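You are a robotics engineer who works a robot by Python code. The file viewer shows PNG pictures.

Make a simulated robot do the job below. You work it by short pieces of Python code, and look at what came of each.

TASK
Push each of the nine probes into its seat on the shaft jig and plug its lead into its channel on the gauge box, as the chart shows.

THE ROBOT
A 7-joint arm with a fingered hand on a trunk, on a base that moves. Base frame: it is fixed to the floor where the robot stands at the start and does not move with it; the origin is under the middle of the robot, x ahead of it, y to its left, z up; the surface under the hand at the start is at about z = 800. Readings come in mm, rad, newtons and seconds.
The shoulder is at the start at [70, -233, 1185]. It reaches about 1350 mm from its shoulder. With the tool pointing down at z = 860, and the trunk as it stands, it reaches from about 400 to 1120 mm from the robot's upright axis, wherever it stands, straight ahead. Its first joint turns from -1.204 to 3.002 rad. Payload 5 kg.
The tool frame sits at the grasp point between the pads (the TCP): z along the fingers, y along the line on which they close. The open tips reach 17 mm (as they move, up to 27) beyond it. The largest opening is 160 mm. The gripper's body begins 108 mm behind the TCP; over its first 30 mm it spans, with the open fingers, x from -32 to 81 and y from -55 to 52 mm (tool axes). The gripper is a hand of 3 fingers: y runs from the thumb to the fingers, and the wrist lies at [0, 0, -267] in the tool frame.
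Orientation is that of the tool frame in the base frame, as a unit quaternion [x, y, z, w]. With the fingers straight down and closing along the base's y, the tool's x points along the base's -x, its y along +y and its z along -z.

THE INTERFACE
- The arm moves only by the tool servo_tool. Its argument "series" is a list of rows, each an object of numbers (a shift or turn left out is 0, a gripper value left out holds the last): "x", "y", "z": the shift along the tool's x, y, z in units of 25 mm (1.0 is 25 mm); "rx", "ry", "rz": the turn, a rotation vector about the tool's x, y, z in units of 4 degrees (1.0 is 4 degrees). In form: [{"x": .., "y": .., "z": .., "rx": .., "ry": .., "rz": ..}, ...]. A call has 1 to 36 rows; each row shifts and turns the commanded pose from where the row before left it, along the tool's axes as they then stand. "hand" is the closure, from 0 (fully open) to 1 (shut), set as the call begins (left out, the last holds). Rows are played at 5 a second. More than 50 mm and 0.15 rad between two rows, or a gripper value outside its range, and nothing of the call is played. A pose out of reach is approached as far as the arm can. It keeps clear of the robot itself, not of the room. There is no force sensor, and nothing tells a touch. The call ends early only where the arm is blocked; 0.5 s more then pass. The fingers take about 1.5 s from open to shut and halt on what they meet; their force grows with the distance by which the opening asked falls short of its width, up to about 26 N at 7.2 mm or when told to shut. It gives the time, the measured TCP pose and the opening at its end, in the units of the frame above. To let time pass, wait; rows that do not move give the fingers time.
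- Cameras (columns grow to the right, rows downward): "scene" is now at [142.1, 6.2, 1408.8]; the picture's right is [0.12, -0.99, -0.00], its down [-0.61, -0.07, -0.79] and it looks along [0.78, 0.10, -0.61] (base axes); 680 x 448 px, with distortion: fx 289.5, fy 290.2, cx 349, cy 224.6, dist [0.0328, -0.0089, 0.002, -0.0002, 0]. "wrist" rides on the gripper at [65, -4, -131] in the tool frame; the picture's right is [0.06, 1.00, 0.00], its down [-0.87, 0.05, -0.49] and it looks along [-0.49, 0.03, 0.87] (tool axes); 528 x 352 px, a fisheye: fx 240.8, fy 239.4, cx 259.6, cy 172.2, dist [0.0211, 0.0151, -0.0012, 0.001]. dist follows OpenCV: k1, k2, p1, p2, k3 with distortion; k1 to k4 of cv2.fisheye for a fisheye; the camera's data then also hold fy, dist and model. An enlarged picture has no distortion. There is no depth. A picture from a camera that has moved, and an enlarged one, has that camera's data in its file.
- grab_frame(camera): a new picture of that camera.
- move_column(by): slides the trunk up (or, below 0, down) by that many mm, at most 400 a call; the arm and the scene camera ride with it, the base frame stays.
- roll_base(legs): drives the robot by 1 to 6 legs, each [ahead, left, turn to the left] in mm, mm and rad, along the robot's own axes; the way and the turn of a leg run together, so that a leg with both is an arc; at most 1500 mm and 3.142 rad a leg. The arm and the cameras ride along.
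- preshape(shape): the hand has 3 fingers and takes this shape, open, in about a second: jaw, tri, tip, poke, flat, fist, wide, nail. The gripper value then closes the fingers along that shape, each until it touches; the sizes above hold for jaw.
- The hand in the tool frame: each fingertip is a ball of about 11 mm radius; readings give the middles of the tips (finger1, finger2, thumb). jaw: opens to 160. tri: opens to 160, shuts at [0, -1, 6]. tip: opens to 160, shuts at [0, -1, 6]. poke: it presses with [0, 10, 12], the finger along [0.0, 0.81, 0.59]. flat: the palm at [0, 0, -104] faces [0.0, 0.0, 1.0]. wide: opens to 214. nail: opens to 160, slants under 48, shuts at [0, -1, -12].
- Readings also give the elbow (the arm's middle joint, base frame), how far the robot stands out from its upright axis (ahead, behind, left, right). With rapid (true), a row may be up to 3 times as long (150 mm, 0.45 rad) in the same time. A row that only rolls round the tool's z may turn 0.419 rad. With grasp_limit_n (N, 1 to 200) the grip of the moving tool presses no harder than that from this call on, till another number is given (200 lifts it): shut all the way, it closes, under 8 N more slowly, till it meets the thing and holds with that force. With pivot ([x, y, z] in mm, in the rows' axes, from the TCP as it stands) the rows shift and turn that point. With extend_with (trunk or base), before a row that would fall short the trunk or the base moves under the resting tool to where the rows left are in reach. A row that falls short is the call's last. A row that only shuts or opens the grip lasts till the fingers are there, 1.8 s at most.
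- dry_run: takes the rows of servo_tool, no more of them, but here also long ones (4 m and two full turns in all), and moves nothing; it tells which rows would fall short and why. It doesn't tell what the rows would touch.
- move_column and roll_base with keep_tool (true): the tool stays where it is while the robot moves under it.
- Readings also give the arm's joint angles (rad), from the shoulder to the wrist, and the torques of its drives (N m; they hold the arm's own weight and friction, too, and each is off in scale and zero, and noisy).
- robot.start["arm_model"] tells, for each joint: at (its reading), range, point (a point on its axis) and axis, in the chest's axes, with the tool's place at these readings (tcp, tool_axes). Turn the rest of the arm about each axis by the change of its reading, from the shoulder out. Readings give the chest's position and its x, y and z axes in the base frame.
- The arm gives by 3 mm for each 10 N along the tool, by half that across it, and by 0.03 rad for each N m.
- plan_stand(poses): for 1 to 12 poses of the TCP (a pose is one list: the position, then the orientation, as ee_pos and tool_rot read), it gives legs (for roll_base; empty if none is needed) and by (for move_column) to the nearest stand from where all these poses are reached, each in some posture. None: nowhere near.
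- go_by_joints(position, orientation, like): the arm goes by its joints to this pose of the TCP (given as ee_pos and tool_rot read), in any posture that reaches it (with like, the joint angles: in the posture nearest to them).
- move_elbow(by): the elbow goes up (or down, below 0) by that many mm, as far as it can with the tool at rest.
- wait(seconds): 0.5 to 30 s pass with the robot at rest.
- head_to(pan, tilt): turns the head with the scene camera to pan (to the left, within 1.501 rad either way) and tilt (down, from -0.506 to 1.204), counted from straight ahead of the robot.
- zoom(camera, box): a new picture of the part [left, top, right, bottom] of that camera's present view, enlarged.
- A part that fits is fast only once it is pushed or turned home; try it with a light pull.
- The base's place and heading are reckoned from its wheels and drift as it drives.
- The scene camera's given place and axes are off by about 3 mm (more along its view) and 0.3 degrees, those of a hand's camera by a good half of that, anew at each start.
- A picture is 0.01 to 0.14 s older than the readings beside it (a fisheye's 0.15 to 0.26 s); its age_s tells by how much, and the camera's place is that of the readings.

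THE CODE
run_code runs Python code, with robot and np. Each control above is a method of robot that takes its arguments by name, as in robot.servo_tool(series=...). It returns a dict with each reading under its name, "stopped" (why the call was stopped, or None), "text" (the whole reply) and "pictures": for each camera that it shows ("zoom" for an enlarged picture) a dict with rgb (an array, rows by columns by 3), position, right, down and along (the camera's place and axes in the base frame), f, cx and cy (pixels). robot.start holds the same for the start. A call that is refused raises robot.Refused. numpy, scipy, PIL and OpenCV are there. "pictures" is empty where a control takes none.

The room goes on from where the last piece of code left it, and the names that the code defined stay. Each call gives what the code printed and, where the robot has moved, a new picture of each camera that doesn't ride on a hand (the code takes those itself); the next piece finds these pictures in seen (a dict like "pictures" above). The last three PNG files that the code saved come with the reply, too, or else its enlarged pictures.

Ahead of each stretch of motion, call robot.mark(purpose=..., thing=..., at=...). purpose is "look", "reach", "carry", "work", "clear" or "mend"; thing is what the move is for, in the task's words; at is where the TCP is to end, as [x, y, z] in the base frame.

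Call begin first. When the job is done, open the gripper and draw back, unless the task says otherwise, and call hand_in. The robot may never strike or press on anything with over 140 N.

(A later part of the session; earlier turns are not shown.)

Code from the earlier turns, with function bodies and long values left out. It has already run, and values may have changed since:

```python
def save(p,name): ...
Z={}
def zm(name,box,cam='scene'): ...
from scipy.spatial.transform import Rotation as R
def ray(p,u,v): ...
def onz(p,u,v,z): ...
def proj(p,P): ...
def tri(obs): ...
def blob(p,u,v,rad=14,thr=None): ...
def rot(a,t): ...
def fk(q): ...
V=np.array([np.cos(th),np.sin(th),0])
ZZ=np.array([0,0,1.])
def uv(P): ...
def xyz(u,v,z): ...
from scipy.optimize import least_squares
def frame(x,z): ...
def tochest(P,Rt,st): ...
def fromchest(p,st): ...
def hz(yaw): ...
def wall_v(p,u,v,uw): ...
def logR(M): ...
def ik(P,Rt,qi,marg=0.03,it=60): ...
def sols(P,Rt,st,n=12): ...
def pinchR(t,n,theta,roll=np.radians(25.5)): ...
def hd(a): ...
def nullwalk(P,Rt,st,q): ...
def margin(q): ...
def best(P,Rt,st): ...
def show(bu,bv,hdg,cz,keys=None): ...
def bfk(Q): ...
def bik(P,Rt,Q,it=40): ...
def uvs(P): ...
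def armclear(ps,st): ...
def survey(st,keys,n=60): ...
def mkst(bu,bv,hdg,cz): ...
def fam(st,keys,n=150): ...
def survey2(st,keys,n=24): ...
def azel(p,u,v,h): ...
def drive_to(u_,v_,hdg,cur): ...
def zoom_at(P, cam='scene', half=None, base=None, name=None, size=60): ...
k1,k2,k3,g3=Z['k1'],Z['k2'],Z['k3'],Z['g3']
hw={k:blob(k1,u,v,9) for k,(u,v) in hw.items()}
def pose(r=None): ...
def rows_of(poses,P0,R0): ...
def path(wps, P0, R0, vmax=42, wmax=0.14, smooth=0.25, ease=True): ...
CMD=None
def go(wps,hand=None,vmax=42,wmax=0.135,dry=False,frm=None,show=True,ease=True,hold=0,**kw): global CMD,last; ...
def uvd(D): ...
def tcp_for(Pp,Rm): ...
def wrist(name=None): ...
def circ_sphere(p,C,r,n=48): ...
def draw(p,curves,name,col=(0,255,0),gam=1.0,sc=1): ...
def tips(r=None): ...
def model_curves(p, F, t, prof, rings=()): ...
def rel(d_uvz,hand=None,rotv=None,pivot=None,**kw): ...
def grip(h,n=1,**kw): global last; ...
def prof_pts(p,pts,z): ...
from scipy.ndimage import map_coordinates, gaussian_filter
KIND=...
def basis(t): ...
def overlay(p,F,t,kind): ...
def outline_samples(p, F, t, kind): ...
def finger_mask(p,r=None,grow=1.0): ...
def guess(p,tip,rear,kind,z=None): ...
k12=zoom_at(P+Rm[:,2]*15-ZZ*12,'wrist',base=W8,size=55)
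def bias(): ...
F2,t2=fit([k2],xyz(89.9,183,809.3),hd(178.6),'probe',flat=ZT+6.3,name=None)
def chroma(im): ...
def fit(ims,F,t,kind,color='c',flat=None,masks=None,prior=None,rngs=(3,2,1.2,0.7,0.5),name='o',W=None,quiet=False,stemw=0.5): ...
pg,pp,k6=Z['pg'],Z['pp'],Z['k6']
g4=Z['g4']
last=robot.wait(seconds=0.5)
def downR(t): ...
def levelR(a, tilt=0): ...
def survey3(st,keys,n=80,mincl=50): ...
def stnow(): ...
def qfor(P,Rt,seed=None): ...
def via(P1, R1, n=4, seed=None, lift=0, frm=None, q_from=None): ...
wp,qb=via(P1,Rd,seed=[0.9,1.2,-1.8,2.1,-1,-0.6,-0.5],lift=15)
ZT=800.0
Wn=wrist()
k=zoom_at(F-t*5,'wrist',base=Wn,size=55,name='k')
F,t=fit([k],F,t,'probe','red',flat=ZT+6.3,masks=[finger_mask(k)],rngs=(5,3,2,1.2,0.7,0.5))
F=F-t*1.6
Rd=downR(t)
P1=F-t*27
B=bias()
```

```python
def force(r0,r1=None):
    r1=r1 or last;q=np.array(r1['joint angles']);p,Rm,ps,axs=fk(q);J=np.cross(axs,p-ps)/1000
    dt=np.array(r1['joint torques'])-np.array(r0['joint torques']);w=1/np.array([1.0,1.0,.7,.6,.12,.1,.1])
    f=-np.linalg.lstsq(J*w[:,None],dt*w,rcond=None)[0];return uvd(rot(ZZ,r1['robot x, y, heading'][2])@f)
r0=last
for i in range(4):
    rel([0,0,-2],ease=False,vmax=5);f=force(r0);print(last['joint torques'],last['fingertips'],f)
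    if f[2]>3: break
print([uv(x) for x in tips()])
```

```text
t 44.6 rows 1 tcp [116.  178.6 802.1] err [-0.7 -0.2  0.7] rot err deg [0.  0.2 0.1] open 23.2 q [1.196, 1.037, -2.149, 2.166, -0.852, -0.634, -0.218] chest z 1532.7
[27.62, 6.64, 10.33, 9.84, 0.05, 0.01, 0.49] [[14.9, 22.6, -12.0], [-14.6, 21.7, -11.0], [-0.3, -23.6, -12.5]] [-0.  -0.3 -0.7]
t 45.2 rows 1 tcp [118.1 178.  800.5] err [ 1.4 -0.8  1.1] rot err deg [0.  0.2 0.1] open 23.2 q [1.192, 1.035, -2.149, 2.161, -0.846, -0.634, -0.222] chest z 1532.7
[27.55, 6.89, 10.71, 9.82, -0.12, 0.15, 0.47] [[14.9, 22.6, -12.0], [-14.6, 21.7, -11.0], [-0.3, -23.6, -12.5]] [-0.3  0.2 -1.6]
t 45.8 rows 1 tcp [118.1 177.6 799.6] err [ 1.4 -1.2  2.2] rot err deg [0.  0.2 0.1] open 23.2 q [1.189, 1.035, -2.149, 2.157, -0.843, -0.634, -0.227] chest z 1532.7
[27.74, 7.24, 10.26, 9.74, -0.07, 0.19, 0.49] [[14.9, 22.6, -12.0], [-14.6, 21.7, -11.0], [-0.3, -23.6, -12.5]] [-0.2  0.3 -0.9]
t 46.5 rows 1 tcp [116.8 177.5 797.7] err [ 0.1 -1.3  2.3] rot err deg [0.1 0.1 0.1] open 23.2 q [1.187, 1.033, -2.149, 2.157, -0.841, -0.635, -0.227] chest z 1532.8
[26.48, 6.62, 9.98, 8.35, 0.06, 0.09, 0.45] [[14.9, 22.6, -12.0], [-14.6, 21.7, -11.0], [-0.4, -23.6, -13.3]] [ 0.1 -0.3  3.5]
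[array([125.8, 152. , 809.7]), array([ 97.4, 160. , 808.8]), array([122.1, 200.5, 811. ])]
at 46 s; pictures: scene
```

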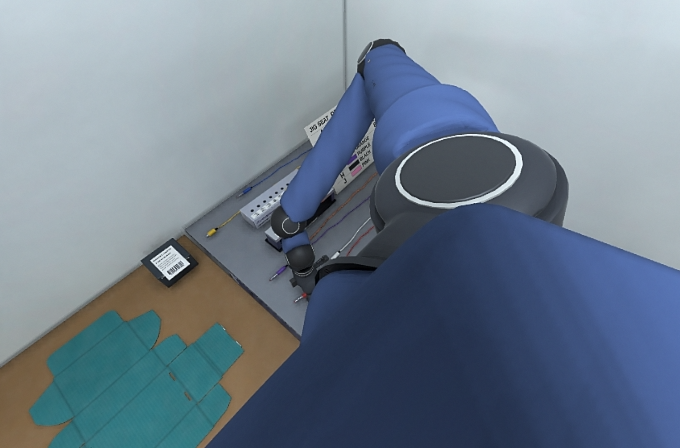

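```python
ZT=798.0
grip(1.0,grasp_limit_n=5);print(force(r0))
Wn=wrist();k=zoom_at(F-t*5,'wrist',base=Wn,size=55,name='k')
robot.mark(purpose='carry',thing='red probe',at=xyz(200,419,900).round().tolist())
rel([0,0,40],vmax=9,hold=1);print(last['fingertips'])
Wn=wrist('w');P,Rm=pose();k=zoom_at(P+t*20,'wrist',base=Wn,size=55,name='k2_')
```

```text
t 47.2 open 10.7 [[14.9, 14.5, -11.6], [-14.7, 14.7, -12.1], [0.8, -16.5, -13.0]] tcp [116.5 177.4 798.1] tq [26.66, 7.79, 9.96, 8.26, -0.09, 0.14, 0.46] None
[-0.4 -0.   2.8]
t 49.0 rows 7 tcp [115.9 177.9 837. ] err [-0.8 -0.9  1.6] rot err deg [0.1 0.1 0.1] open 7.3 q [1.25, 1.059, -2.147, 2.229, -0.92, -0.621, -0.161] chest z 1531.4
[[14.4, 12.6, -11.5], [-14.8, 13.0, -12.0], [0.0, -16.4, -13.6]]
at 49 s; pictures: scene, k.png, w.png, k2_.png
```

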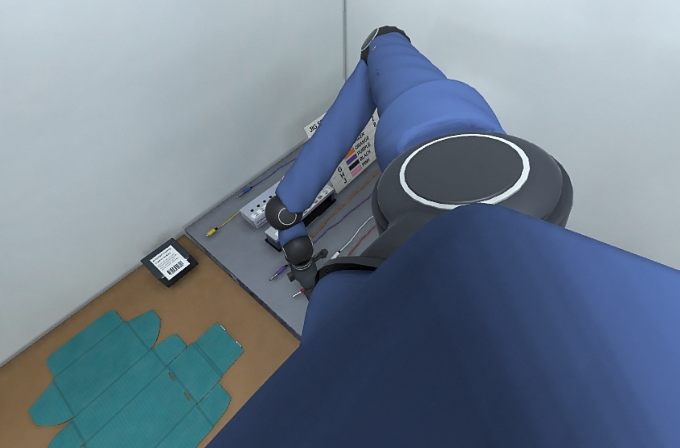

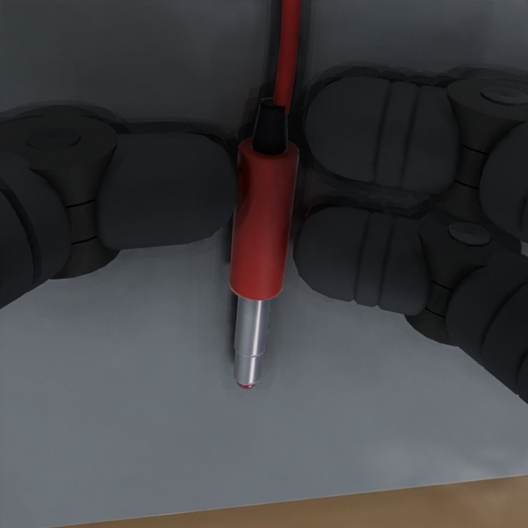

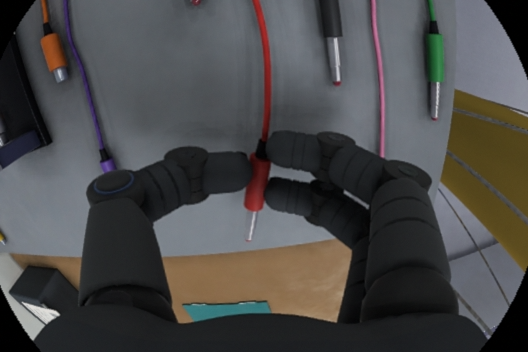

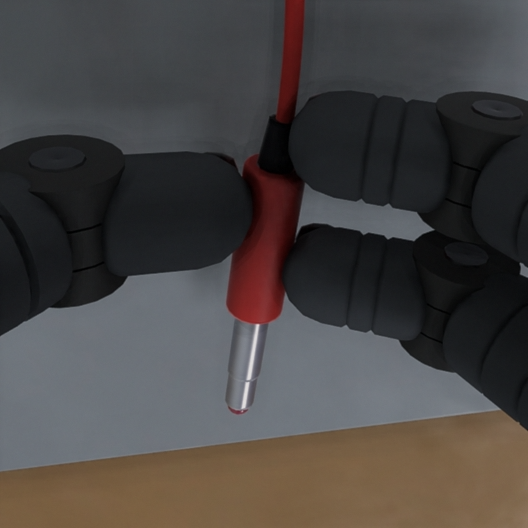

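```python
DC=np.array([0,-1.5,0.]) # wrist camera correction (right, down, along)
def fixw(p):
    p=dict(p);p['position']=p['position']+DC[0]*p['right']+DC[1]*p['down']+DC[2]*p['along'];return p
def toolR(p): # tool axes from the wrist picture's axes (more digits than tool_rot)
    return np.stack([p['right'],p['down'],p['along']],1)@CAMR.T
CAMR=np.stack([[0.0631,0.998,0.0018],[-0.8702,0.056,-0.4893],[-0.4884,0.0294,0.8721]],1)
def intool(F,t):
    P,Rm=pose();a_=Rm.T@t;print('in tool: F',Rm.T@(F-P),'t',np.round(a_,3).tolist(),'roll %.1f tilt %.1f'%(np.degrees(np.arctan2(a_[1],-a_[0])),np.degrees(np.arcsin(a_[2]))),
      'dist',[('%.1f'%np.linalg.norm(np.cross(x-F,t)),'s %.1f'%(-(x-F)@t)) for x in tips()]);return Rm.T@(F-P),a_
k=fixw(Z['k2_']);P,Rm=pose()
Fh,thh=fit([k],P+Rm@np.array([-26,-1.5,-5]),Rm@np.array([-1,-0.03,0]),'probe','red',masks=[finger_mask(k)],rngs=(4,3,2,1.2,0.7,0.5))
intool(Fh,thh)
sp=zoom_at(Fh+np.array([0,6,0]),'scene',size=70,name='s');print(last['elbow'])
```

```text
fit F [ 88.5 187.1 841.2] t [-0.95, 0.312, 0.015] yaw 161.8 n [142] rms 0.05
in tool: F [-28.9  -2.3  -4.2] t [-0.997, -0.073, -0.014] roll -4.2 tilt -0.8 dist [('14.1', 's 44.1'), ('16.3', 's 15.0'), ('18.9', 's 27.6')]
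[742.7, -63.9, 1419.2]
at 49 s; pictures: o.png, s.png
```

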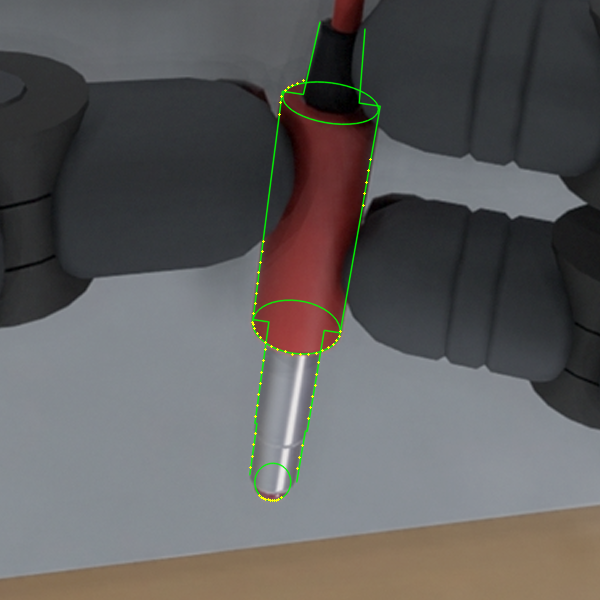

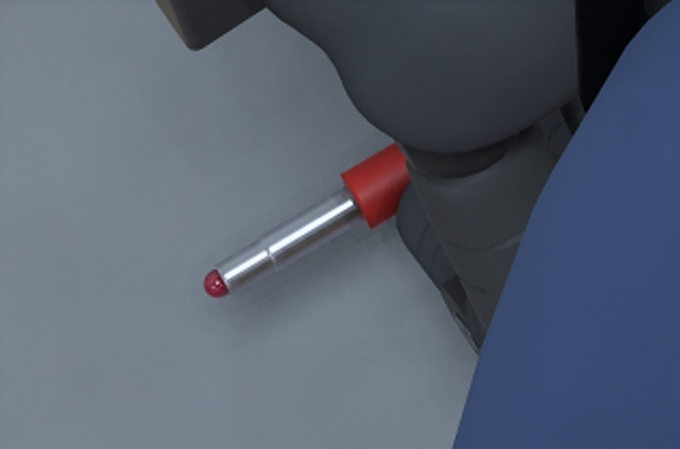

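```python
Ft,tt=np.array([-28.9,-2.3,-5.2]),np.array([-0.997,-0.073,-0.01]);tt/=np.linalg.norm(tt)
def holdR(tt,a,tdir=-ZZ):
    # tool orientation that makes the held axis tt point along tdir, with the tool's z heading a
    zt=np.array([0,0,1.]);zt=zt-tt*(zt@tt);zt/=np.linalg.norm(zt);A=np.stack([tt,np.cross(zt,tt),zt],1)
    h=hd(a);h=h-tdir*(h@tdir);h/=np.linalg.norm(h);Bm=np.stack([tdir,np.cross(h,tdir),h],1);return Bm@A.T
for zz_ in (868,871,874): print(zz_,uv(onz(fixw(k1),*hw['A'],zz_)),uv(onz(fixw(k1),*hw['J'],zz_)))
HA=onz(fixw(k1),*hw['A'],870)
Ri=holdR(tt,135);P1=HA+ZZ*(33+22)-Ri@Ft
wp,qb=via(P1,Ri,seed=[0.8,1.1,-1.3,1.7,-0.3,0.3,2.0],lift=60,n=5);print(qb)
for P_,R_ in wp: print(uv(P_),uvd(R_[:,2]),uvd(R_[:,0]))
go(wp,dry=True)
```

```text
868 [199.  414.3 868. ] [444.2 412.  868. ]
871 [199.4 412.5 871. ] [442.6 410.2 871. ]
874 [199.8 410.7 874. ] [441.  408.4 874. ]
[ 0.1  1.2 -1.2  1.7  0.8  0.5  2.6]
[132.6 226.4 897.5] [-0.3 -0.  -0.9] [ 0.4 -0.9 -0.1]
[148.4 274.  940.5] [-0.6  0.1 -0.8] [-0.3 -0.9  0.1]
[164.2 321.5 964.2] [-0.8  0.4 -0.5] [-0.6 -0.5  0.5]
[180.1 369.1 968.7] [-0.8  0.6 -0.3] [-0.4 -0.2  0.9]
[195.9 416.7 954. ] [-0.7  0.7  0. ] [-0.  -0.1  1. ]
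dry 29 every row is in reach
fingertips at the last pose, as now bent (base frame): [[906.0, 247.0, 972.0], [909.0, 245.0, 943.0], [883.0, 260.0, 955.0]]
at 49 s; pictures: scene
```

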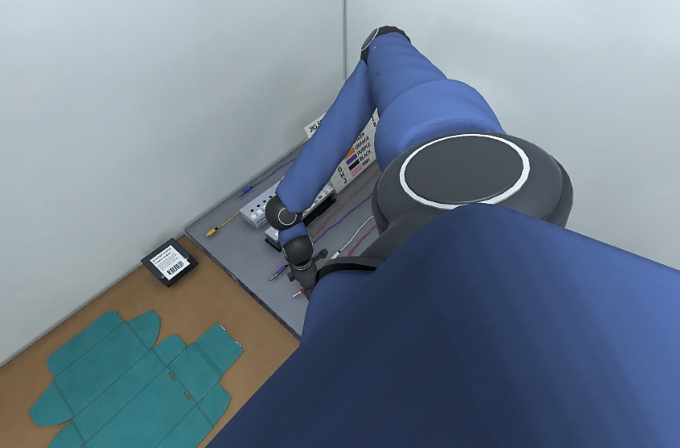

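```python
go(wp,hand=1.0,grasp_limit_n=12,hold=2);print(last['fingertips'],last['joint torques'],uv(last['elbow']))
Wn=wrist('w');P,Rm=pose()
kA=fixw(zoom_at(HA+ZZ*42,'wrist',base=Wn,size=70,name='kA'))
sA=zoom_at(HA+ZZ*35,'scene',size=150,name='sA')
```

```text
t 55.3 rows 31 tcp [195.6 416.2 956.9] err [-0.3 -0.5  2.9] rot err deg [ 0.2 -0.3  0.1] open 2.6 q [0.749, 1.243, -2.046, 1.663, 1.15, 0.356, 2.717] chest z 1531.2
[[14.5, 11.3, -12.1], [-15.3, 12.1, -10.5], [-0.4, -15.2, -13.6]] [18.69, 25.36, 9.75, 4.72, 3.36, 0.71, 0.41] [ 559.3   62.6 1362.1]
at 55 s; pictures: scene, w.png, kA.png, sA.png
```

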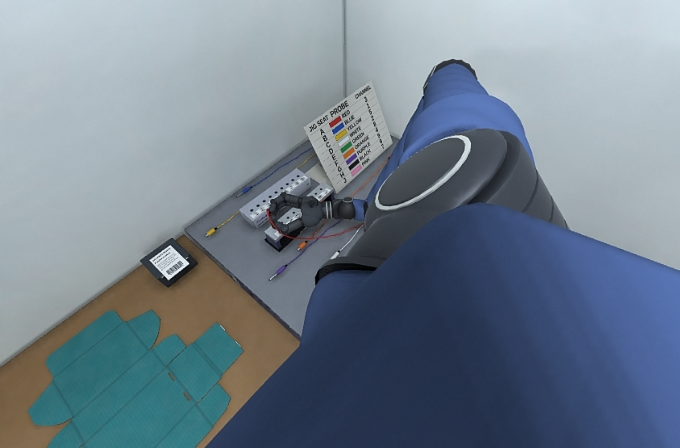

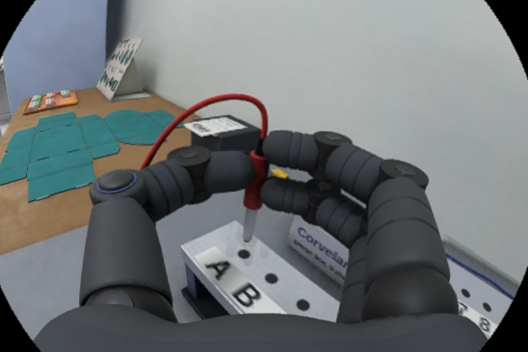

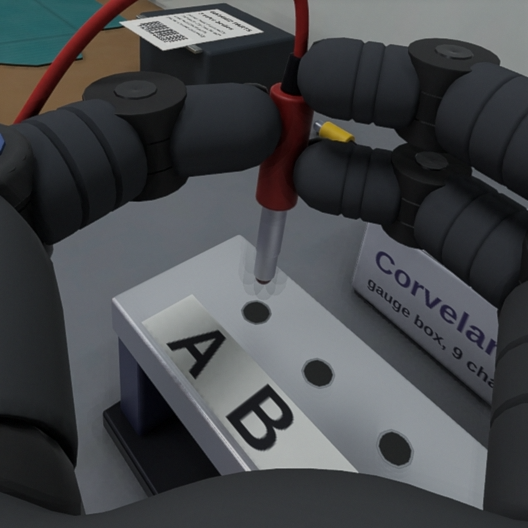

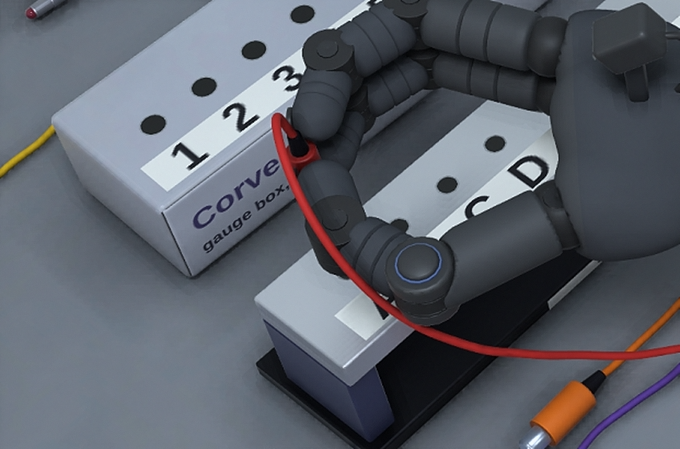

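```python
def hole(p,X,z=None,rad=4.7,dbg=None):
    # centre of the dark disc near the 3D guess X, on the plane z; returns centre, radius, share of rim used
    z=X[2] if z is None else z;C=np.array([X[0],X[1],z]);g=gaussian_filter(p['rgb'].astype(float).mean(2),0.6)
    u,v=proj(p,C)[0];sc=p['f']/((C-p['position'])@p['along'])
    ang=np.linspace(0,2*np.pi,48,endpoint=False);D=np.stack([np.cos(ang),np.sin(ang),0*ang],1);r_=rad
    for span in (4.0,2.5,1.2):
        rs=np.arange(max(0.3,r_-span),r_+span,0.05);px=proj(p,(C+D[:,None]*rs[None,:,None]).reshape(-1,3)).reshape(48,-1,2)
        I=map_coordinates(g,[px[...,1],px[...,0]],order=1,mode='nearest');k=max(4,int(20/sc));dI=I[:,k:]-I[:,:-k]
        j=dI.argmax(1);gm=dI.max(1);E=C+D*(rs[j]+0.025*k)[:,None];ok=gm>0.35*np.percentile(gm,80)
        s=least_squares(lambda x:np.r_[np.linalg.norm(E[ok,:2]-x[:2],axis=1)-x[2],0.3*(x[2]-rad)],[C[0],C[1],r_],loss='cauchy',f_scale=0.15*span)
        C=np.array([s.x[0],s.x[1],z]);r_=s.x[2]
    return C,r_,float(np.mean(np.abs(s.fun[:-1])<0.25)*ok.mean())
for zz_ in (867,870,873):
    hs_=[hole(kA,onz(kA,u,v,zz_)) for u,v in [(257,312),(318,373),(395,448)]]
    print(zz_,[(uv(c).tolist(),round(r_,2),round(q_,2)) for c,r_,q_ in [(np.round(c,2),r_,q_) for c,r_,q_ in hs_]][0],[round(h_[1],2) for h_ in hs_],np.round([np.linalg.norm(hs_[i][0]-hs_[i+1][0]) for i in (0,1)],2).tolist())
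    k1f=fixw(k1);hf=[hole(k1f,onz(k1f,*hw[c_],zz_))[0] for c_ in 'ABCDEFGHJ'];print('   far',uv(hf[0]),uv(hf[-1]),round(np.linalg.norm(hf[0]-hf[-1])/8,2))
P,Rm=pose();kB=fixw(zoom_at(P+Rm@Ft-ZZ*0,'wrist',base=Wn,size=48,name='kB'))
Fh,thh=fit([kB],P+Rm@Ft,Rm@tt,'probe','red',masks=[finger_mask(kB)]);intool(Fh,thh);print('tip',uv(Fh+33*thh))
```

```text
867 ([191.25143879168868, 419.8025680723129, 867.0], np.float64(5.23), 0.85) [np.float64(5.23), np.float64(4.8), np.float64(4.78)] [31.92, 32.23]
   far [198.8 414.9 867. ] [444.7 412.6 867. ] 30.74
870 ([193.02261634916994, 417.7871698337817, 870.0], np.float64(5.13), 0.85) [np.float64(5.13), np.float64(4.71), np.float64(4.69)] [31.3, 31.6]
   far [199.2 413.1 870. ] [443.1 410.8 870. ] 30.49
873 ([194.8071766838656, 415.7896853127325, 873.0], np.float64(5.02), 0.85) [np.float64(5.02), np.float64(4.61), np.float64(4.6)] [30.67, 30.97]
   far [199.6 411.3 873. ] [441.5 409.  873. ] 30.24
fit F [197.8 413.7 926.8] t [0.03, -0.043, -0.999] yaw -54.8 n [141] rms 0.06
in tool: F [-30.   -2.5  -3.9] t [-0.994, -0.084, -0.067] roll -4.8 tilt -3.8 dist [('15.1', 's 44.8'), ('15.3', 's 15.4'), ('19.1', 's 27.7')]
tip [198.9 412.3 893.8]
at 55 s; pictures: kB.png, o.png
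```

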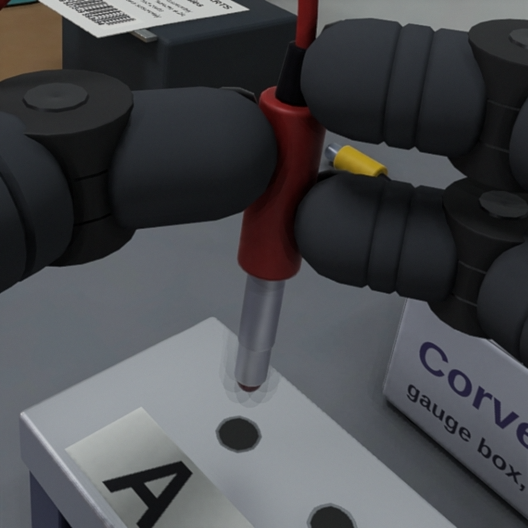

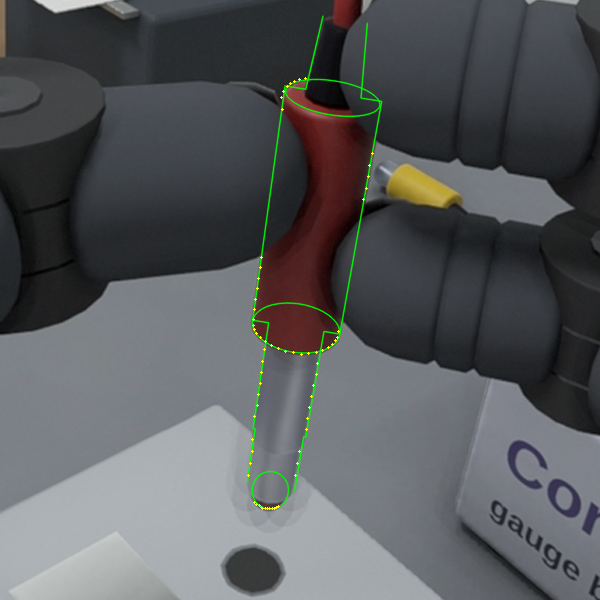

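```python
kAr,kBr=Z['kA'],Z['kB'];sA=Z['sA']
NAMES='ABCDEFGHJ123456789'
def hobs(p,d_,zj=876,zb=857):
    out={}
    for c_,(u,v) in d_.items():
        C,r_,q_=hole(p,onz(p,u,v,zj if c_.isalpha() else zb),rad=4.7 if c_.isalpha() else 5.8);out[c_]=proj(p,C)[0]
    return out
HV=[('w',k1,hobs(k1,hw)),('w',kAr,hobs(kAr,dict(A=(257,312),B=(318,373),C=(395,448)))),
 ('s',g4,hobs(g4,dict(zip(NAMES,[(268,417),(310,381),(351,346),(390,311),(429,278),(467,245),(504,213),(540,182),(576,152),(106,295),(148,264),(189,233),(230,203),(270,174),(309,145),(347,117),(384,90),(420,63)])))),
 ('s',sA,hobs(sA,{'C':(447,185),'D':(495,143),'1':(153,124),'2':(203,86),'3':(253,49),'4':(302,14)}))]
# parts lying on the table: fitted in each view alone, then used as picture points (front face, rear face, tip)
def keypts(p,F,t,kind):
    K=KIND[kind];return proj(p,[F+t*(K['tip']-3),F,F-t*K['L']])
PV=[]
F_,t_=fit([k2],F2,t2,'probe','red',flat=0,name=None);PV.append(('w',k2,'red0',keypts(k2,F_,t_,'probe'),0.4))
k8=Z['k8'];F_,t_=guess(k8,(319,148),(226,405),'probe',806);F_,t_=fit([k8],F_,t_,'probe','red',flat=0,name=None);PV.append(('w',k8,'red0',keypts(k8,F_,t_,'probe'),0.4))
F_,t_=guess(k12,(317,165),(202,413),'probe',804);F_,t_=fit([k12],F_,t_,'probe','red',flat=0,name=None);PV.append(('w',k12,'red1',keypts(k12,F_,t_,'probe'),0.4))
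F_,t_=guess(pg,(323,202),(204,497),'probe',804);F_,t_=fit([pg],F_,t_,'probe','green',flat=0,name=None);PV.append(('w',pg,'green',keypts(pg,F_,t_,'probe'),0.4))
F_,t_=fit([k3],xyz(264.3,698.3,807),hd(175.5),'probe','blue',flat=0,name=None);PV.append(('w',k3,'blue',keypts(k3,F_,t_,'probe'),0.4))
F_,t_=guess(g4,(2,204),(107,135),'probe',804);F_,t_=fit([g4],F_,t_,'probe','blue',flat=804,name='o');PV.append(('s',g4,'blue',keypts(g4,F_,t_,'probe'),0.5))
def corr(p,c,dv=None):
    A=np.stack([p['right'],p['down'],p['along']],1);p=dict(p);dR=R.from_rotvec(A@c[3:]).as_matrix();p['position']=p['position']+A@c[:3]
    if dv is not None: p['position']=p['position']+dv[:3];dR=R.from_rotvec(dv[3:]).as_matrix()@dR
    for k_ in ('right','down','along'): p[k_]=dR@p[k_]
    return p
def holes_of(x):
    H={}
    for row,o_ in (('ABCDEFGHJ',x[0:4]),('123456789',x[4:8])):
        for i,c_ in enumerate(row): H[c_]=xyz(o_[0],o_[1],o_[2])+hd(o_[3])*x[8]*i
    return H
objs=['red0','red1','green','blue'];pos_id={}
for it in HV+PV: pos_id.setdefault(tuple(np.round(it[1]['position'],0))+(it[0],),len(pos_id))
def ba(x):
    cw,cs=x[0:6],x[6:12];H=holes_of(x[12:21]);zt,sc_=x[21],x[22];ob=x[23:35].reshape(4,3);dv=x[35:].reshape(-1,6);out=[]
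    def cam(kind,p): return corr(p,cw if kind=='w' else cs,dv[pos_id[tuple(np.round(p['position'],0))+(kind,)]])
    for kind,p,o_ in HV: out.append((proj(cam(kind,p),[H[c_] for c_ in o_])-np.array(list(o_.values()))).ravel()/0.4)
    for kind,p,nm,px,sg in PV:
        u_,v_,a_=ob[objs.index(nm)];F=xyz(u_,v_,zt+6.3);t=hd(a_);out.append((proj(cam(kind,p),[F+t*30*sc_,F,F-t*36*sc_])-px).ravel()/0.7)
    out+=[cw[:3]/[1.7,1.7,2.5],cw[3:]/0.003,cs[:3]/[3,3,5],cs[3:]/0.005,(dv[:,:3]/0.6).ravel(),(dv[:,3:]/0.0015).ravel(),[(zt-799)/1.5,(sc_-1)/0.02,(x[20]-30)/0.5]]
    return np.concatenate(out)
x0=np.r_[np.zeros(12),199,412,874,-0.5,205,565,853,0,30.2,799,1,90,183,178.6,92,188,163,149,35,182,264,698,175.5,np.zeros(6*len(pos_id))]
s=least_squares(ba,x0,x_scale='jac');x=s.x;sd=np.sqrt(np.diag(np.linalg.inv(s.jac.T@s.jac)))
np.set_printoptions(precision=2)
print('rms',np.sqrt(np.mean(s.fun**2)));print('wrist',x[:3],np.degrees(x[3:6]),sd[:3]);print('scene',x[6:9],np.degrees(x[9:12]));print('holes',x[12:21],sd[12:21]);print('table,scale',x[21],round(x[22],4),sd[21:23]*[1,100]);print(x[35:].reshape(-1,6)*[1,1,1,57,57,57])
np.set_printoptions(precision=1)
```

```text
fit F [ 90.5 183.  810.2] t [-1.0, 0.02, 0.0] yaw 178.8 n [247] rms 0.10
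fit F [ 86.6 183.5 801.5] t [-1.0, 0.029, 0.0] yaw 178.4 n [176] rms 0.07
fit F [ 91.2 188.5 803.7] t [-0.955, 0.297, 0.0] yaw 162.7 n [178] rms 0.09
fit F [149.5  35.1 802.3] t [-0.999, -0.046, 0.0] yaw -177.4 n [285] rms 0.07
fit F [264.9 704.2 802.5] t [-0.998, 0.068, 0.0] yaw 176.1 n [265] rms 0.12
fit F [258.8 707.6 804. ] t [-0.998, 0.062, 0.0] yaw 176.4 n [156] rms 0.16
rms 0.3793547486148808
wrist [ 1.58 -0.08 -1.76] [-0.07 -0.16 -0.01] [0.75 0.7  1.34]
scene [ 0.86  0.03 -8.64] [-0.03  0.32  0.31]
holes [199.11 412.7  875.45  -0.59 205.85 557.89 857.22  -2.6   30.23] [0.66 1.28 1.25 0.15 0.84 1.57 1.27 0.17 0.09]
table,scale 797.8915997243154 1.0042 [1.22 0.43]
[[ 0.41  0.27 -0.54  0.03 -0.04 -0.04]
 [-0.08 -0.13  0.01 -0.03  0.    0.04]
 [ 0.08  0.02  0.05 -0.01  0.   -0.02]
 [-0.16  0.    0.05  0.    0.   -0.02]
 [-0.25 -0.16  0.65  0.03  0.01  0.03]
 [-0.   -0.   -0.17 -0.01  0.    0.  ]
 [-0.   -0.    0.12  0.    0.   -0.  ]]
at 55 s; pictures: o.png
```

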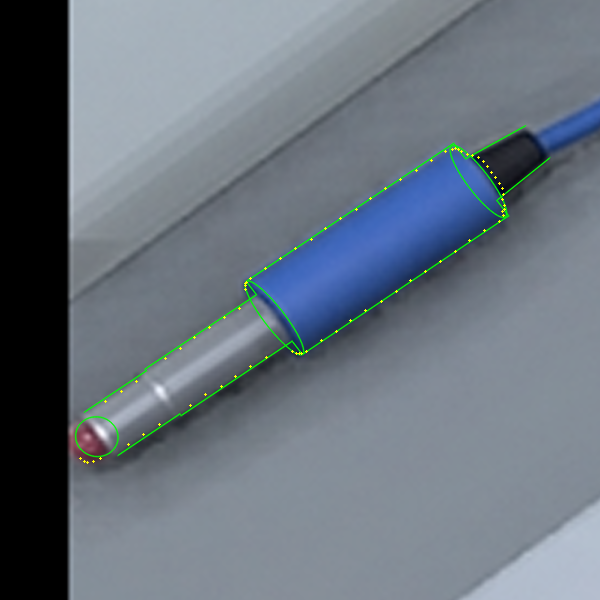

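```python
CW,CS=x[:6].copy(),x[6:12].copy();H=holes_of(x[12:21]);ZJ,ZB=x[14],x[18];PITCH=x[20]
def fixw(p): return corr(p,CW)
def fixs(p): return corr(p,CS)
kA,kB=fixw(kAr),fixw(kBr);sAf=fixs(sA)
P,Rm=pose()
Fh,thh=fit([kB],P+Rm@Ft,Rm@tt,'probe','red',masks=[finger_mask(kB)],name=None);intool(Fh,thh);print('tip',uv(Fh+33*thh))
hA=hole(kB,H['A']);print('hole',uv(hA[0]),hA[1:],uv(hole(kA,H['B'])[0]),uv(hole(kA,H['C'])[0]),'scene C',uv(hole(sAf,H['C'])[0]))
sB=fixs(zoom_at(Fh+ZZ*25,'scene',size=50))
Fs,ts_=fit([kB,sB],Fh,thh,'probe','red',masks=[finger_mask(kB),finger_mask(sB)],name='o');intool(Fs,ts_);print('tip',uv(Fs+33*ts_))
```

```text
fit F [200.4 412.9 926.4] t [0.031, -0.045, -0.999] yaw -55.6 n [140] rms 0.06
in tool: F [-30.4  -1.3  -6.2] t [-0.994, -0.085, -0.068] roll -4.9 tilt -3.9 dist [('12.5', 's 45.3'), ('13.2', 's 15.9'), ('18.9', 's 28.2')]
tip [201.4 411.4 893.4]
hole [198.9 413.  875.4] (np.float64(5.2275211036206874), 0.8125) [229.1 412.6 875.4] [259.5 412.1 875.4] scene C [259.4 412.5 875.4]
fit F [199.9 413.4 925.9] t [0.036, -0.047, -0.998] yaw -52.6 n [141, 23] rms 0.07
in tool: F [-30.9  -1.3  -5.6] t [-0.994, -0.083, -0.074] roll -4.8 tilt -4.3 dist [('13.3', 's 45.7'), ('13.5', 's 16.3'), ('19.3', 's 28.6')]
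tip [201.1 411.8 892.9]
at 55 s; pictures: o.png
```

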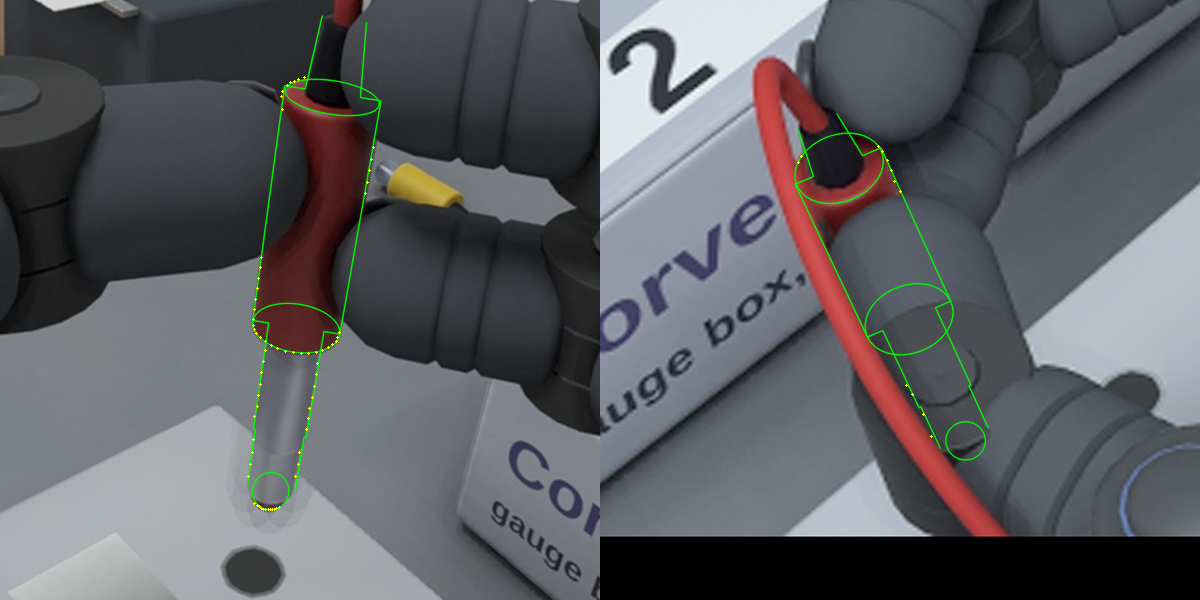

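```python
def align(F,t,kind,C,above,rotate=True,**kw):
    tip=F+t*KIND[kind]['tip'];ax=np.cross(t,-ZZ);rv=ax/np.linalg.norm(ax)*np.arcsin(np.linalg.norm(ax)) if rotate else np.zeros(3)
    D=C+ZZ*above-tip;print('shift',uvd(D),'turn %.1f'%np.degrees(np.linalg.norm(rv)))
    return rel(uvd(D),rotv=rv,pivot=tip,**kw)
Ft,tt=intool(Fs,ts_)
align(Fs,ts_,'probe',hA[0],4,vmax=10,wmax=0.04,hold=1)
def look(seat,kind,color,scene=True,size=48):
    global Ft,tt
    P,Rm=pose();Wn=wrist();K=KIND[kind];F=P+Rm@Ft;t=Rm@tt
    kB=fixw(zoom_at(F+t*(4 if kind=='probe' else -4),'wrist',base=Wn,size=size));ims=[kB]
    if scene: ims.append(fixs(zoom_at(F+np.array([0,4,0])-t*5,'scene',size=62)))
    F,t=fit(ims,F,t,kind,color,masks=[finger_mask(p) for p in ims],rngs=(2,1.2,0.7,0.5));Ft,tt=intool(F,t)
    h=hole(kB,H[seat],rad=4.7 if kind=='probe' else 5.8);print('tip',uv(F+t*K['tip']),'hole',uv(h[0]),'r %.2f q %.2f'%h[1:],'tip-hole',uvd(F+t*K['tip']-h[0]))
    Z['lw']=kB;return F,t,h[0]
F,t,C=look('A','probe','red');print(last['joint torques'])
```

```text
in tool: F [-30.9  -1.3  -5.6] t [-0.994, -0.083, -0.074] roll -4.8 tilt -4.3 dist [('13.3', 's 45.7'), ('13.5', 's 16.3'), ('19.3', 's 28.6')]
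shift [ -2.2   1.2 -13.5] turn 3.4
t 56.4 rows 4 tcp [195.4 415.6 943. ] err [-0.7  0.7  2.1] rot err deg [ 0.1 -0.   0.2] open 2.6 q [0.661, 1.19, -1.984, 1.585, 1.234, 0.386, 2.747] chest z 1529.7
fit F [197.9 413.  911.7] t [0.004, -0.007, -1.0] yaw -62.4 n [138, 40] rms 0.09
in tool: F [-30.8  -2.5  -5.8] t [-0.993, -0.083, -0.079] roll -4.8 tilt -4.5 dist [('14.1', 's 45.7'), ('14.6', 's 16.3'), ('18.2', 's 28.6')]
tip [198.  412.8 878.7] hole [197.5 412.3 875.4] r 5.24 q 0.62 tip-hole [0.5 0.5 3.3]
[18.32, 26.51, 9.73, 5.14, 3.44, 0.55, 0.48]
at 56 s; pictures: scene, o.png
```

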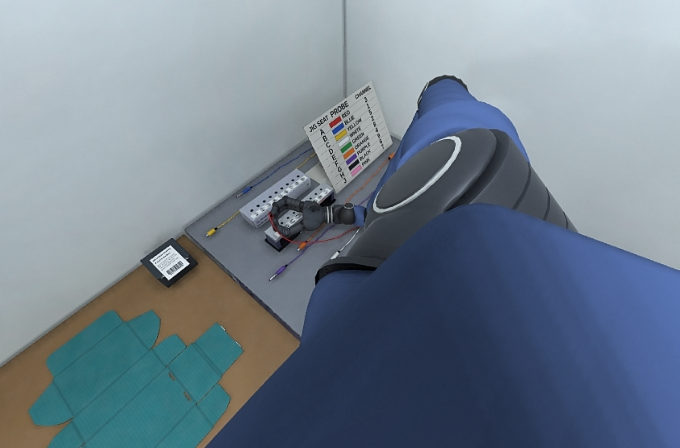

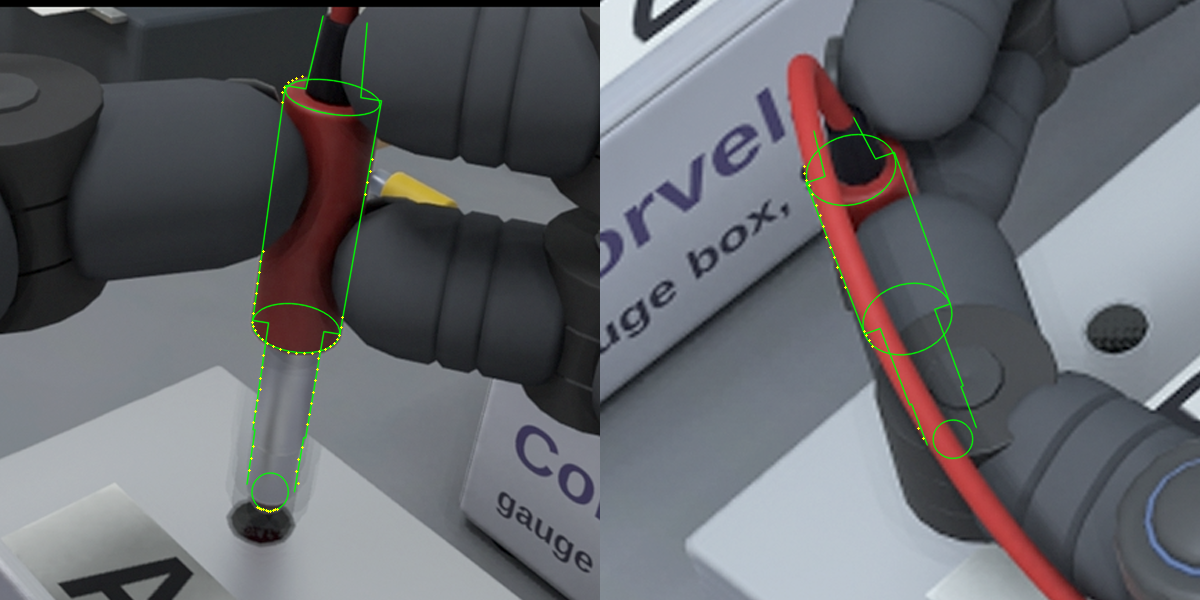

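```python
robot.mark(purpose='work',thing='red probe into seat A',at=(np.array(last['ee_pos'])-[0,0,36]).round().tolist())
r0=last
rel([-0.4,-0.4,-12],vmax=6);print(force(r0),last['joint torques'])
if force(r0)[2]<6:
    rel([0,0,-14],vmax=7);print(force(r0),last['joint torques'])
F,t,C=look('A','probe','red')
```

```text
t 57.7 rows 4 tcp [194.9 413.2 930.3] err [-0.7 -1.2  1.4] rot err deg [-0.   0.1 -0.1] open 2.6 q [0.59, 1.18, -1.899, 1.557, 1.213, 0.407, 2.745] chest z 1531.5
[-0.6  0.4  0.4] [19.46, 28.45, 9.03, 5.3, 3.3, 0.5, 0.44]
t 58.9 rows 4 tcp [195.9 414.8 919. ] err [0.3 0.3 4.1] rot err deg [0.1 0.  0. ] open 2.6 q [0.529, 1.166, -1.822, 1.531, 1.194, 0.428, 2.745] chest z 1531.2
[-0.8  1.   8.8] [14.12, 28.55, 5.55, 4.17, 0.51, -0.1, 0.37]
fit F [197.9 414.1 887.1] t [0.007, -0.01, -1.0] yaw -55.1 n [94, 48] rms 0.09
in tool: F [-31.6  -1.6  -4.1] t [-0.993, -0.082, -0.082] roll -4.7 tilt -4.7 dist [('14.9', 's 46.2'), ('15.2', 's 17.4'), ('20.0', 's 29.1')]
tip [198.1 413.8 854.1] hole [198.9 412.5 875.4] r 5.28 q 0.58 tip-hole [ -0.8   1.2 -21.3]
at 59 s; pictures: scene, o.png
```

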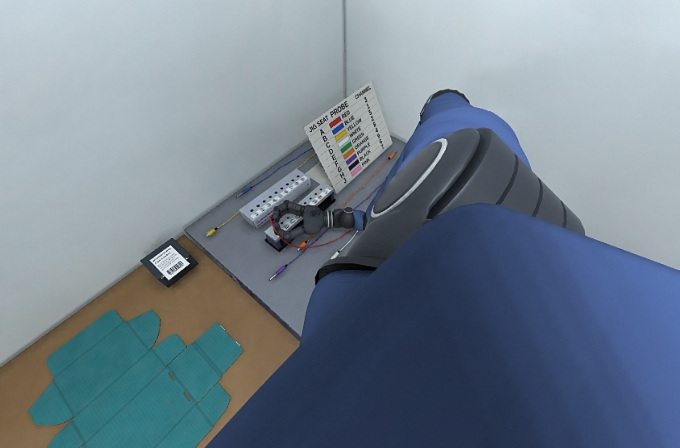

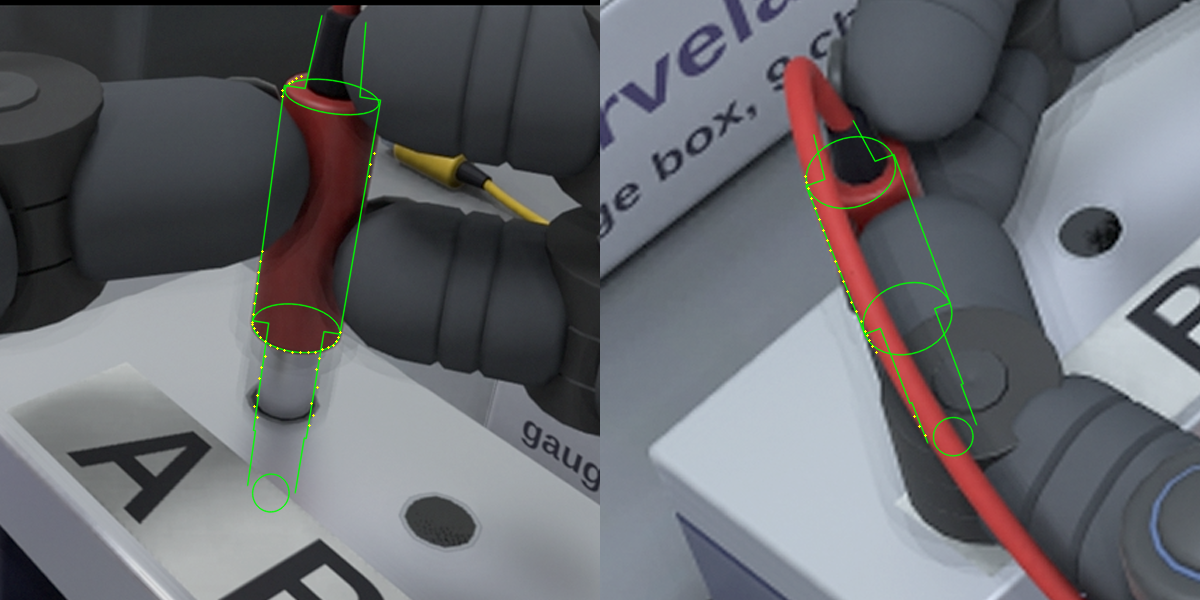

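```python
f_=Z['f']
def onv(p,u,v,vv):
    o,dd=ray(p,u,v);return uv(o+dd*(vv-uv(o)[1])/(dd@V))
print('hole E',onv(f_,349,153,422),'collar low edge',onv(f_,351,245,422),'shaft low',onv(f_,382,238,422),'plate',onv(f_,350,194,388),onv(f_,350,213,388))
for i in range(3):
    rel([0,0,-3],vmax=5,ease=False);f=force(r0);print(f,last['joint torques'],last['fingertips'])
    if f[2]>24: break
F,t,C=look('A','probe','red',scene=False)
```

```text
hole E [315.3 422.  866.5] collar low edge [314.6 422.  804.5] shaft low [332.  422.  808.6] plate [315.  388.  863.6] [314.6 388.  851.3]
t 59.4 rows 1 tcp [197.1 415.2 916.7] err [1.5 0.7 4.8] rot err deg [0.1 0.  0. ] open 2.3 q [0.525, 1.161, -1.82, 1.524, 1.196, 0.429, 2.749] chest z 1531.2
[-1.6  1.  10.9] [13.08, 28.31, 4.55, 2.91, -0.08, -0.39, 0.34] [[14.5, 11.3, -12.1], [-14.5, 11.6, -12.3], [-0.4, -15.2, -13.6]]
t 60.1 rows 1 tcp [195.3 413.7 912.8] err [-0.3 -0.8  3.9] rot err deg [ 0.  -0.1 -0.1] open 2.4 q [0.52, 1.155, -1.817, 1.515, 1.201, 0.431, 2.752] chest z 1531.1
[-1.5  1.1  8.5] [13.85, 28.18, 5.99, 3.0, 0.7, -0.14, 0.42] [[14.5, 11.3, -12.1], [-14.5, 11.6, -12.3], [-0.4, -15.2, -13.6]]
t 60.5 rows 1 tcp [195.  413.  910.5] err [-0.6 -1.4  4.6] rot err deg [0.1 0.  0. ] open 2.4 q [0.517, 1.152, -1.815, 1.508, 1.203, 0.431, 2.754] chest z 1531.1
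[-1.2  1.   7.8] [14.13, 27.9, 6.08, 3.48, 0.9, -0.06, 0.32] [[14.5, 11.3, -12.1], [-14.5, 11.6, -12.3], [-0.4, -15.2, -13.6]]
fit F [199.7 410.8 882.6] t [-0.014, 0.021, -1.0] yaw 122.6 n [80] rms 0.05
in tool: F [-27.5  -0.4  -6.8] t [-0.996, -0.074, -0.045] roll -4.3 tilt -2.6 dist [('11.2', 's 42.5'), ('12.6', 's 13.6'), ('18.6', 's 25.6')]
tip [199.3 411.5 849.6] hole [199.9 409.9 875.4] r 5.16 q 0.50 tip-hole [ -0.7   1.6 -25.8]
at 61 s; pictures: scene, o.png
```

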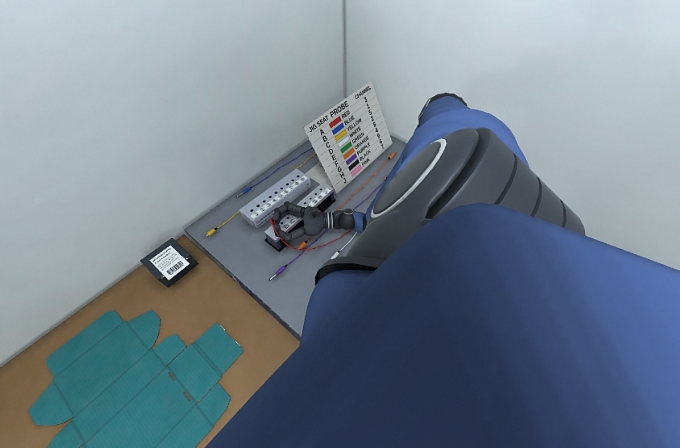

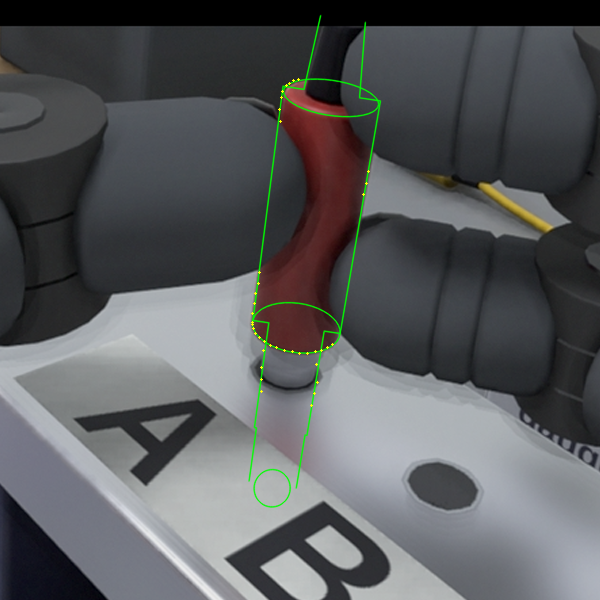

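```python
grip(1.0,n=2,grasp_limit_n=24);print(force(r0))
for i in range(3):
    rel([0,0,-3.5],vmax=5,ease=False);f=force(r0);print(f,last['joint torques'],last['fingertips'])
    if f[2]>17: break
F,t,C=look('A','probe','red',scene=False)
```

```text
t 61.2 open 1.2 [[15.4, 11.7, -10.5], [-14.4, 11.5, -11.0], [-0.2, -13.6, -12.4]] tcp [194.7 412.7 910.3] tq [15.67, 27.91, 6.92, 3.2, 1.11, -0.13, 0.43] None
[-0.9 -0.1  7.2]
t 61.7 rows 1 tcp [195.3 414.4 907.6] err [-0.3 -0.1  5.2] rot err deg [-0.1  0.1  0.1] open 1.1 q [0.515, 1.148, -1.815, 1.503, 1.201, 0.431, 2.756] chest z 1531.2
[-0.8 -0.7 10.2] [14.14, 26.85, 5.8, 2.46, 0.22, -0.48, 0.47] [[15.4, 11.7, -10.5], [-14.4, 11.5, -11.0], [-0.5, -15.3, -12.3]]
t 62.2 rows 1 tcp [196.3 414.5 905.5] err [0.7 0.1 6.6] rot err deg [-0.8  0.1  0.1] open 0.9 q [0.517, 1.15, -1.817, 1.503, 1.189, 0.429, 2.745] chest z 1531.6
[-2.4  1.2 14. ] [11.21, 26.39, 2.43, 0.94, -0.95, -0.73, 0.72] [[15.4, 11.7, -10.5], [-14.4, 11.5, -11.0], [-0.5, -15.3, -12.3]]
t 62.6 rows 1 tcp [195.2 414.  904.4] err [-0.5 -0.4  9. ] rot err deg [-1.2  0.1 -0. ] open 0.8 q [0.518, 1.152, -1.817, 1.504, 1.182, 0.426, 2.74] chest z 1532.1
[-2.6 -0.1 22.6] [6.15, 24.94, -0.39, -0.94, -3.62, -1.72, 0.74] [[15.4, 11.7, -10.5], [-14.4, 11.5, -11.0], [-0.5, -15.3, -12.3]]
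fit F [199.6 411.2 877.2] t [0.057, -0.046, -0.997] yaw -38.5 n [81] rms 0.06
in tool: F [-26.9  -1.3  -6.5] t [-0.989, -0.083, -0.123] roll -4.8 tilt -7.1 dist [('13.2', 's 42.4'), ('13.2', 's 12.9'), ('18.4', 's 24.2')]
tip [201.5 409.7 844.3] hole [197.6 413.2 875.4] r 6.56 q 0.42 tip-hole [  4.   -3.5 -31.2]
at 63 s; pictures: scene, o.png
```

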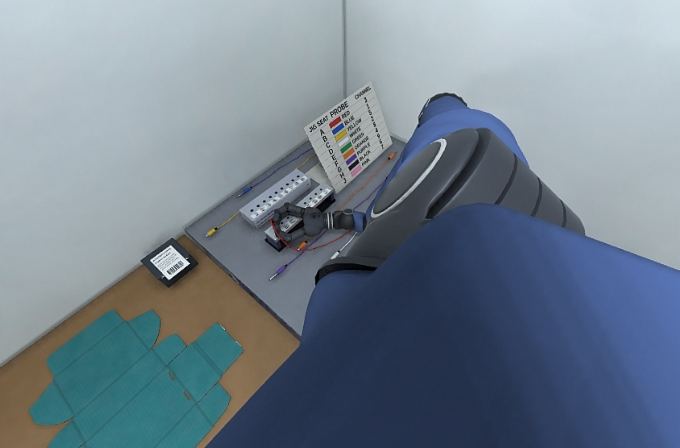

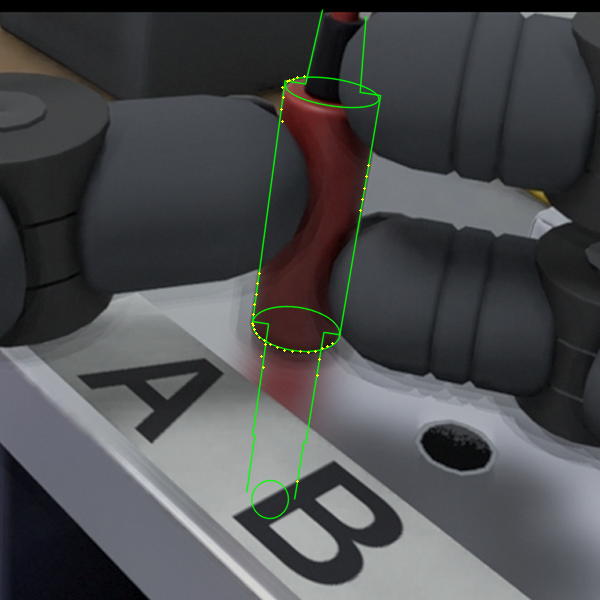

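```python
rel([0,0,5],vmax=5,ease=False,hold=1);print(force(r0),last['joint torques'])
Wn=wrist();g=fixw(zoom_at(H['A']+ZZ*4,'wrist',base=Wn,size=18));P,Rm=pose()
a_=np.linspace(0,2*np.pi,50);ring=lambda C,r_:C+r_*np.stack([np.cos(a_),np.sin(a_),0*a_],1)
draw(g,[],'o',gam=0.6,sc=2)
sp=zoom_at(H['A']+ZZ*25,'scene',size=110,name='s')
```

```text
t 63.1 rows 2 tcp [195.3 414.  904.5] err [-0.4 -0.5  4.1] rot err deg [-1.1  0.2  0.2] open 0.8 q [0.518, 1.155, -1.815, 1.511, 1.18, 0.426, 2.738] chest z 1531.5
[-3.4  2.1 11.8] [11.82, 28.41, 3.08, 1.68, -0.24, -0.59, 0.69]
at 63 s; pictures: scene, o.png, s.png
```

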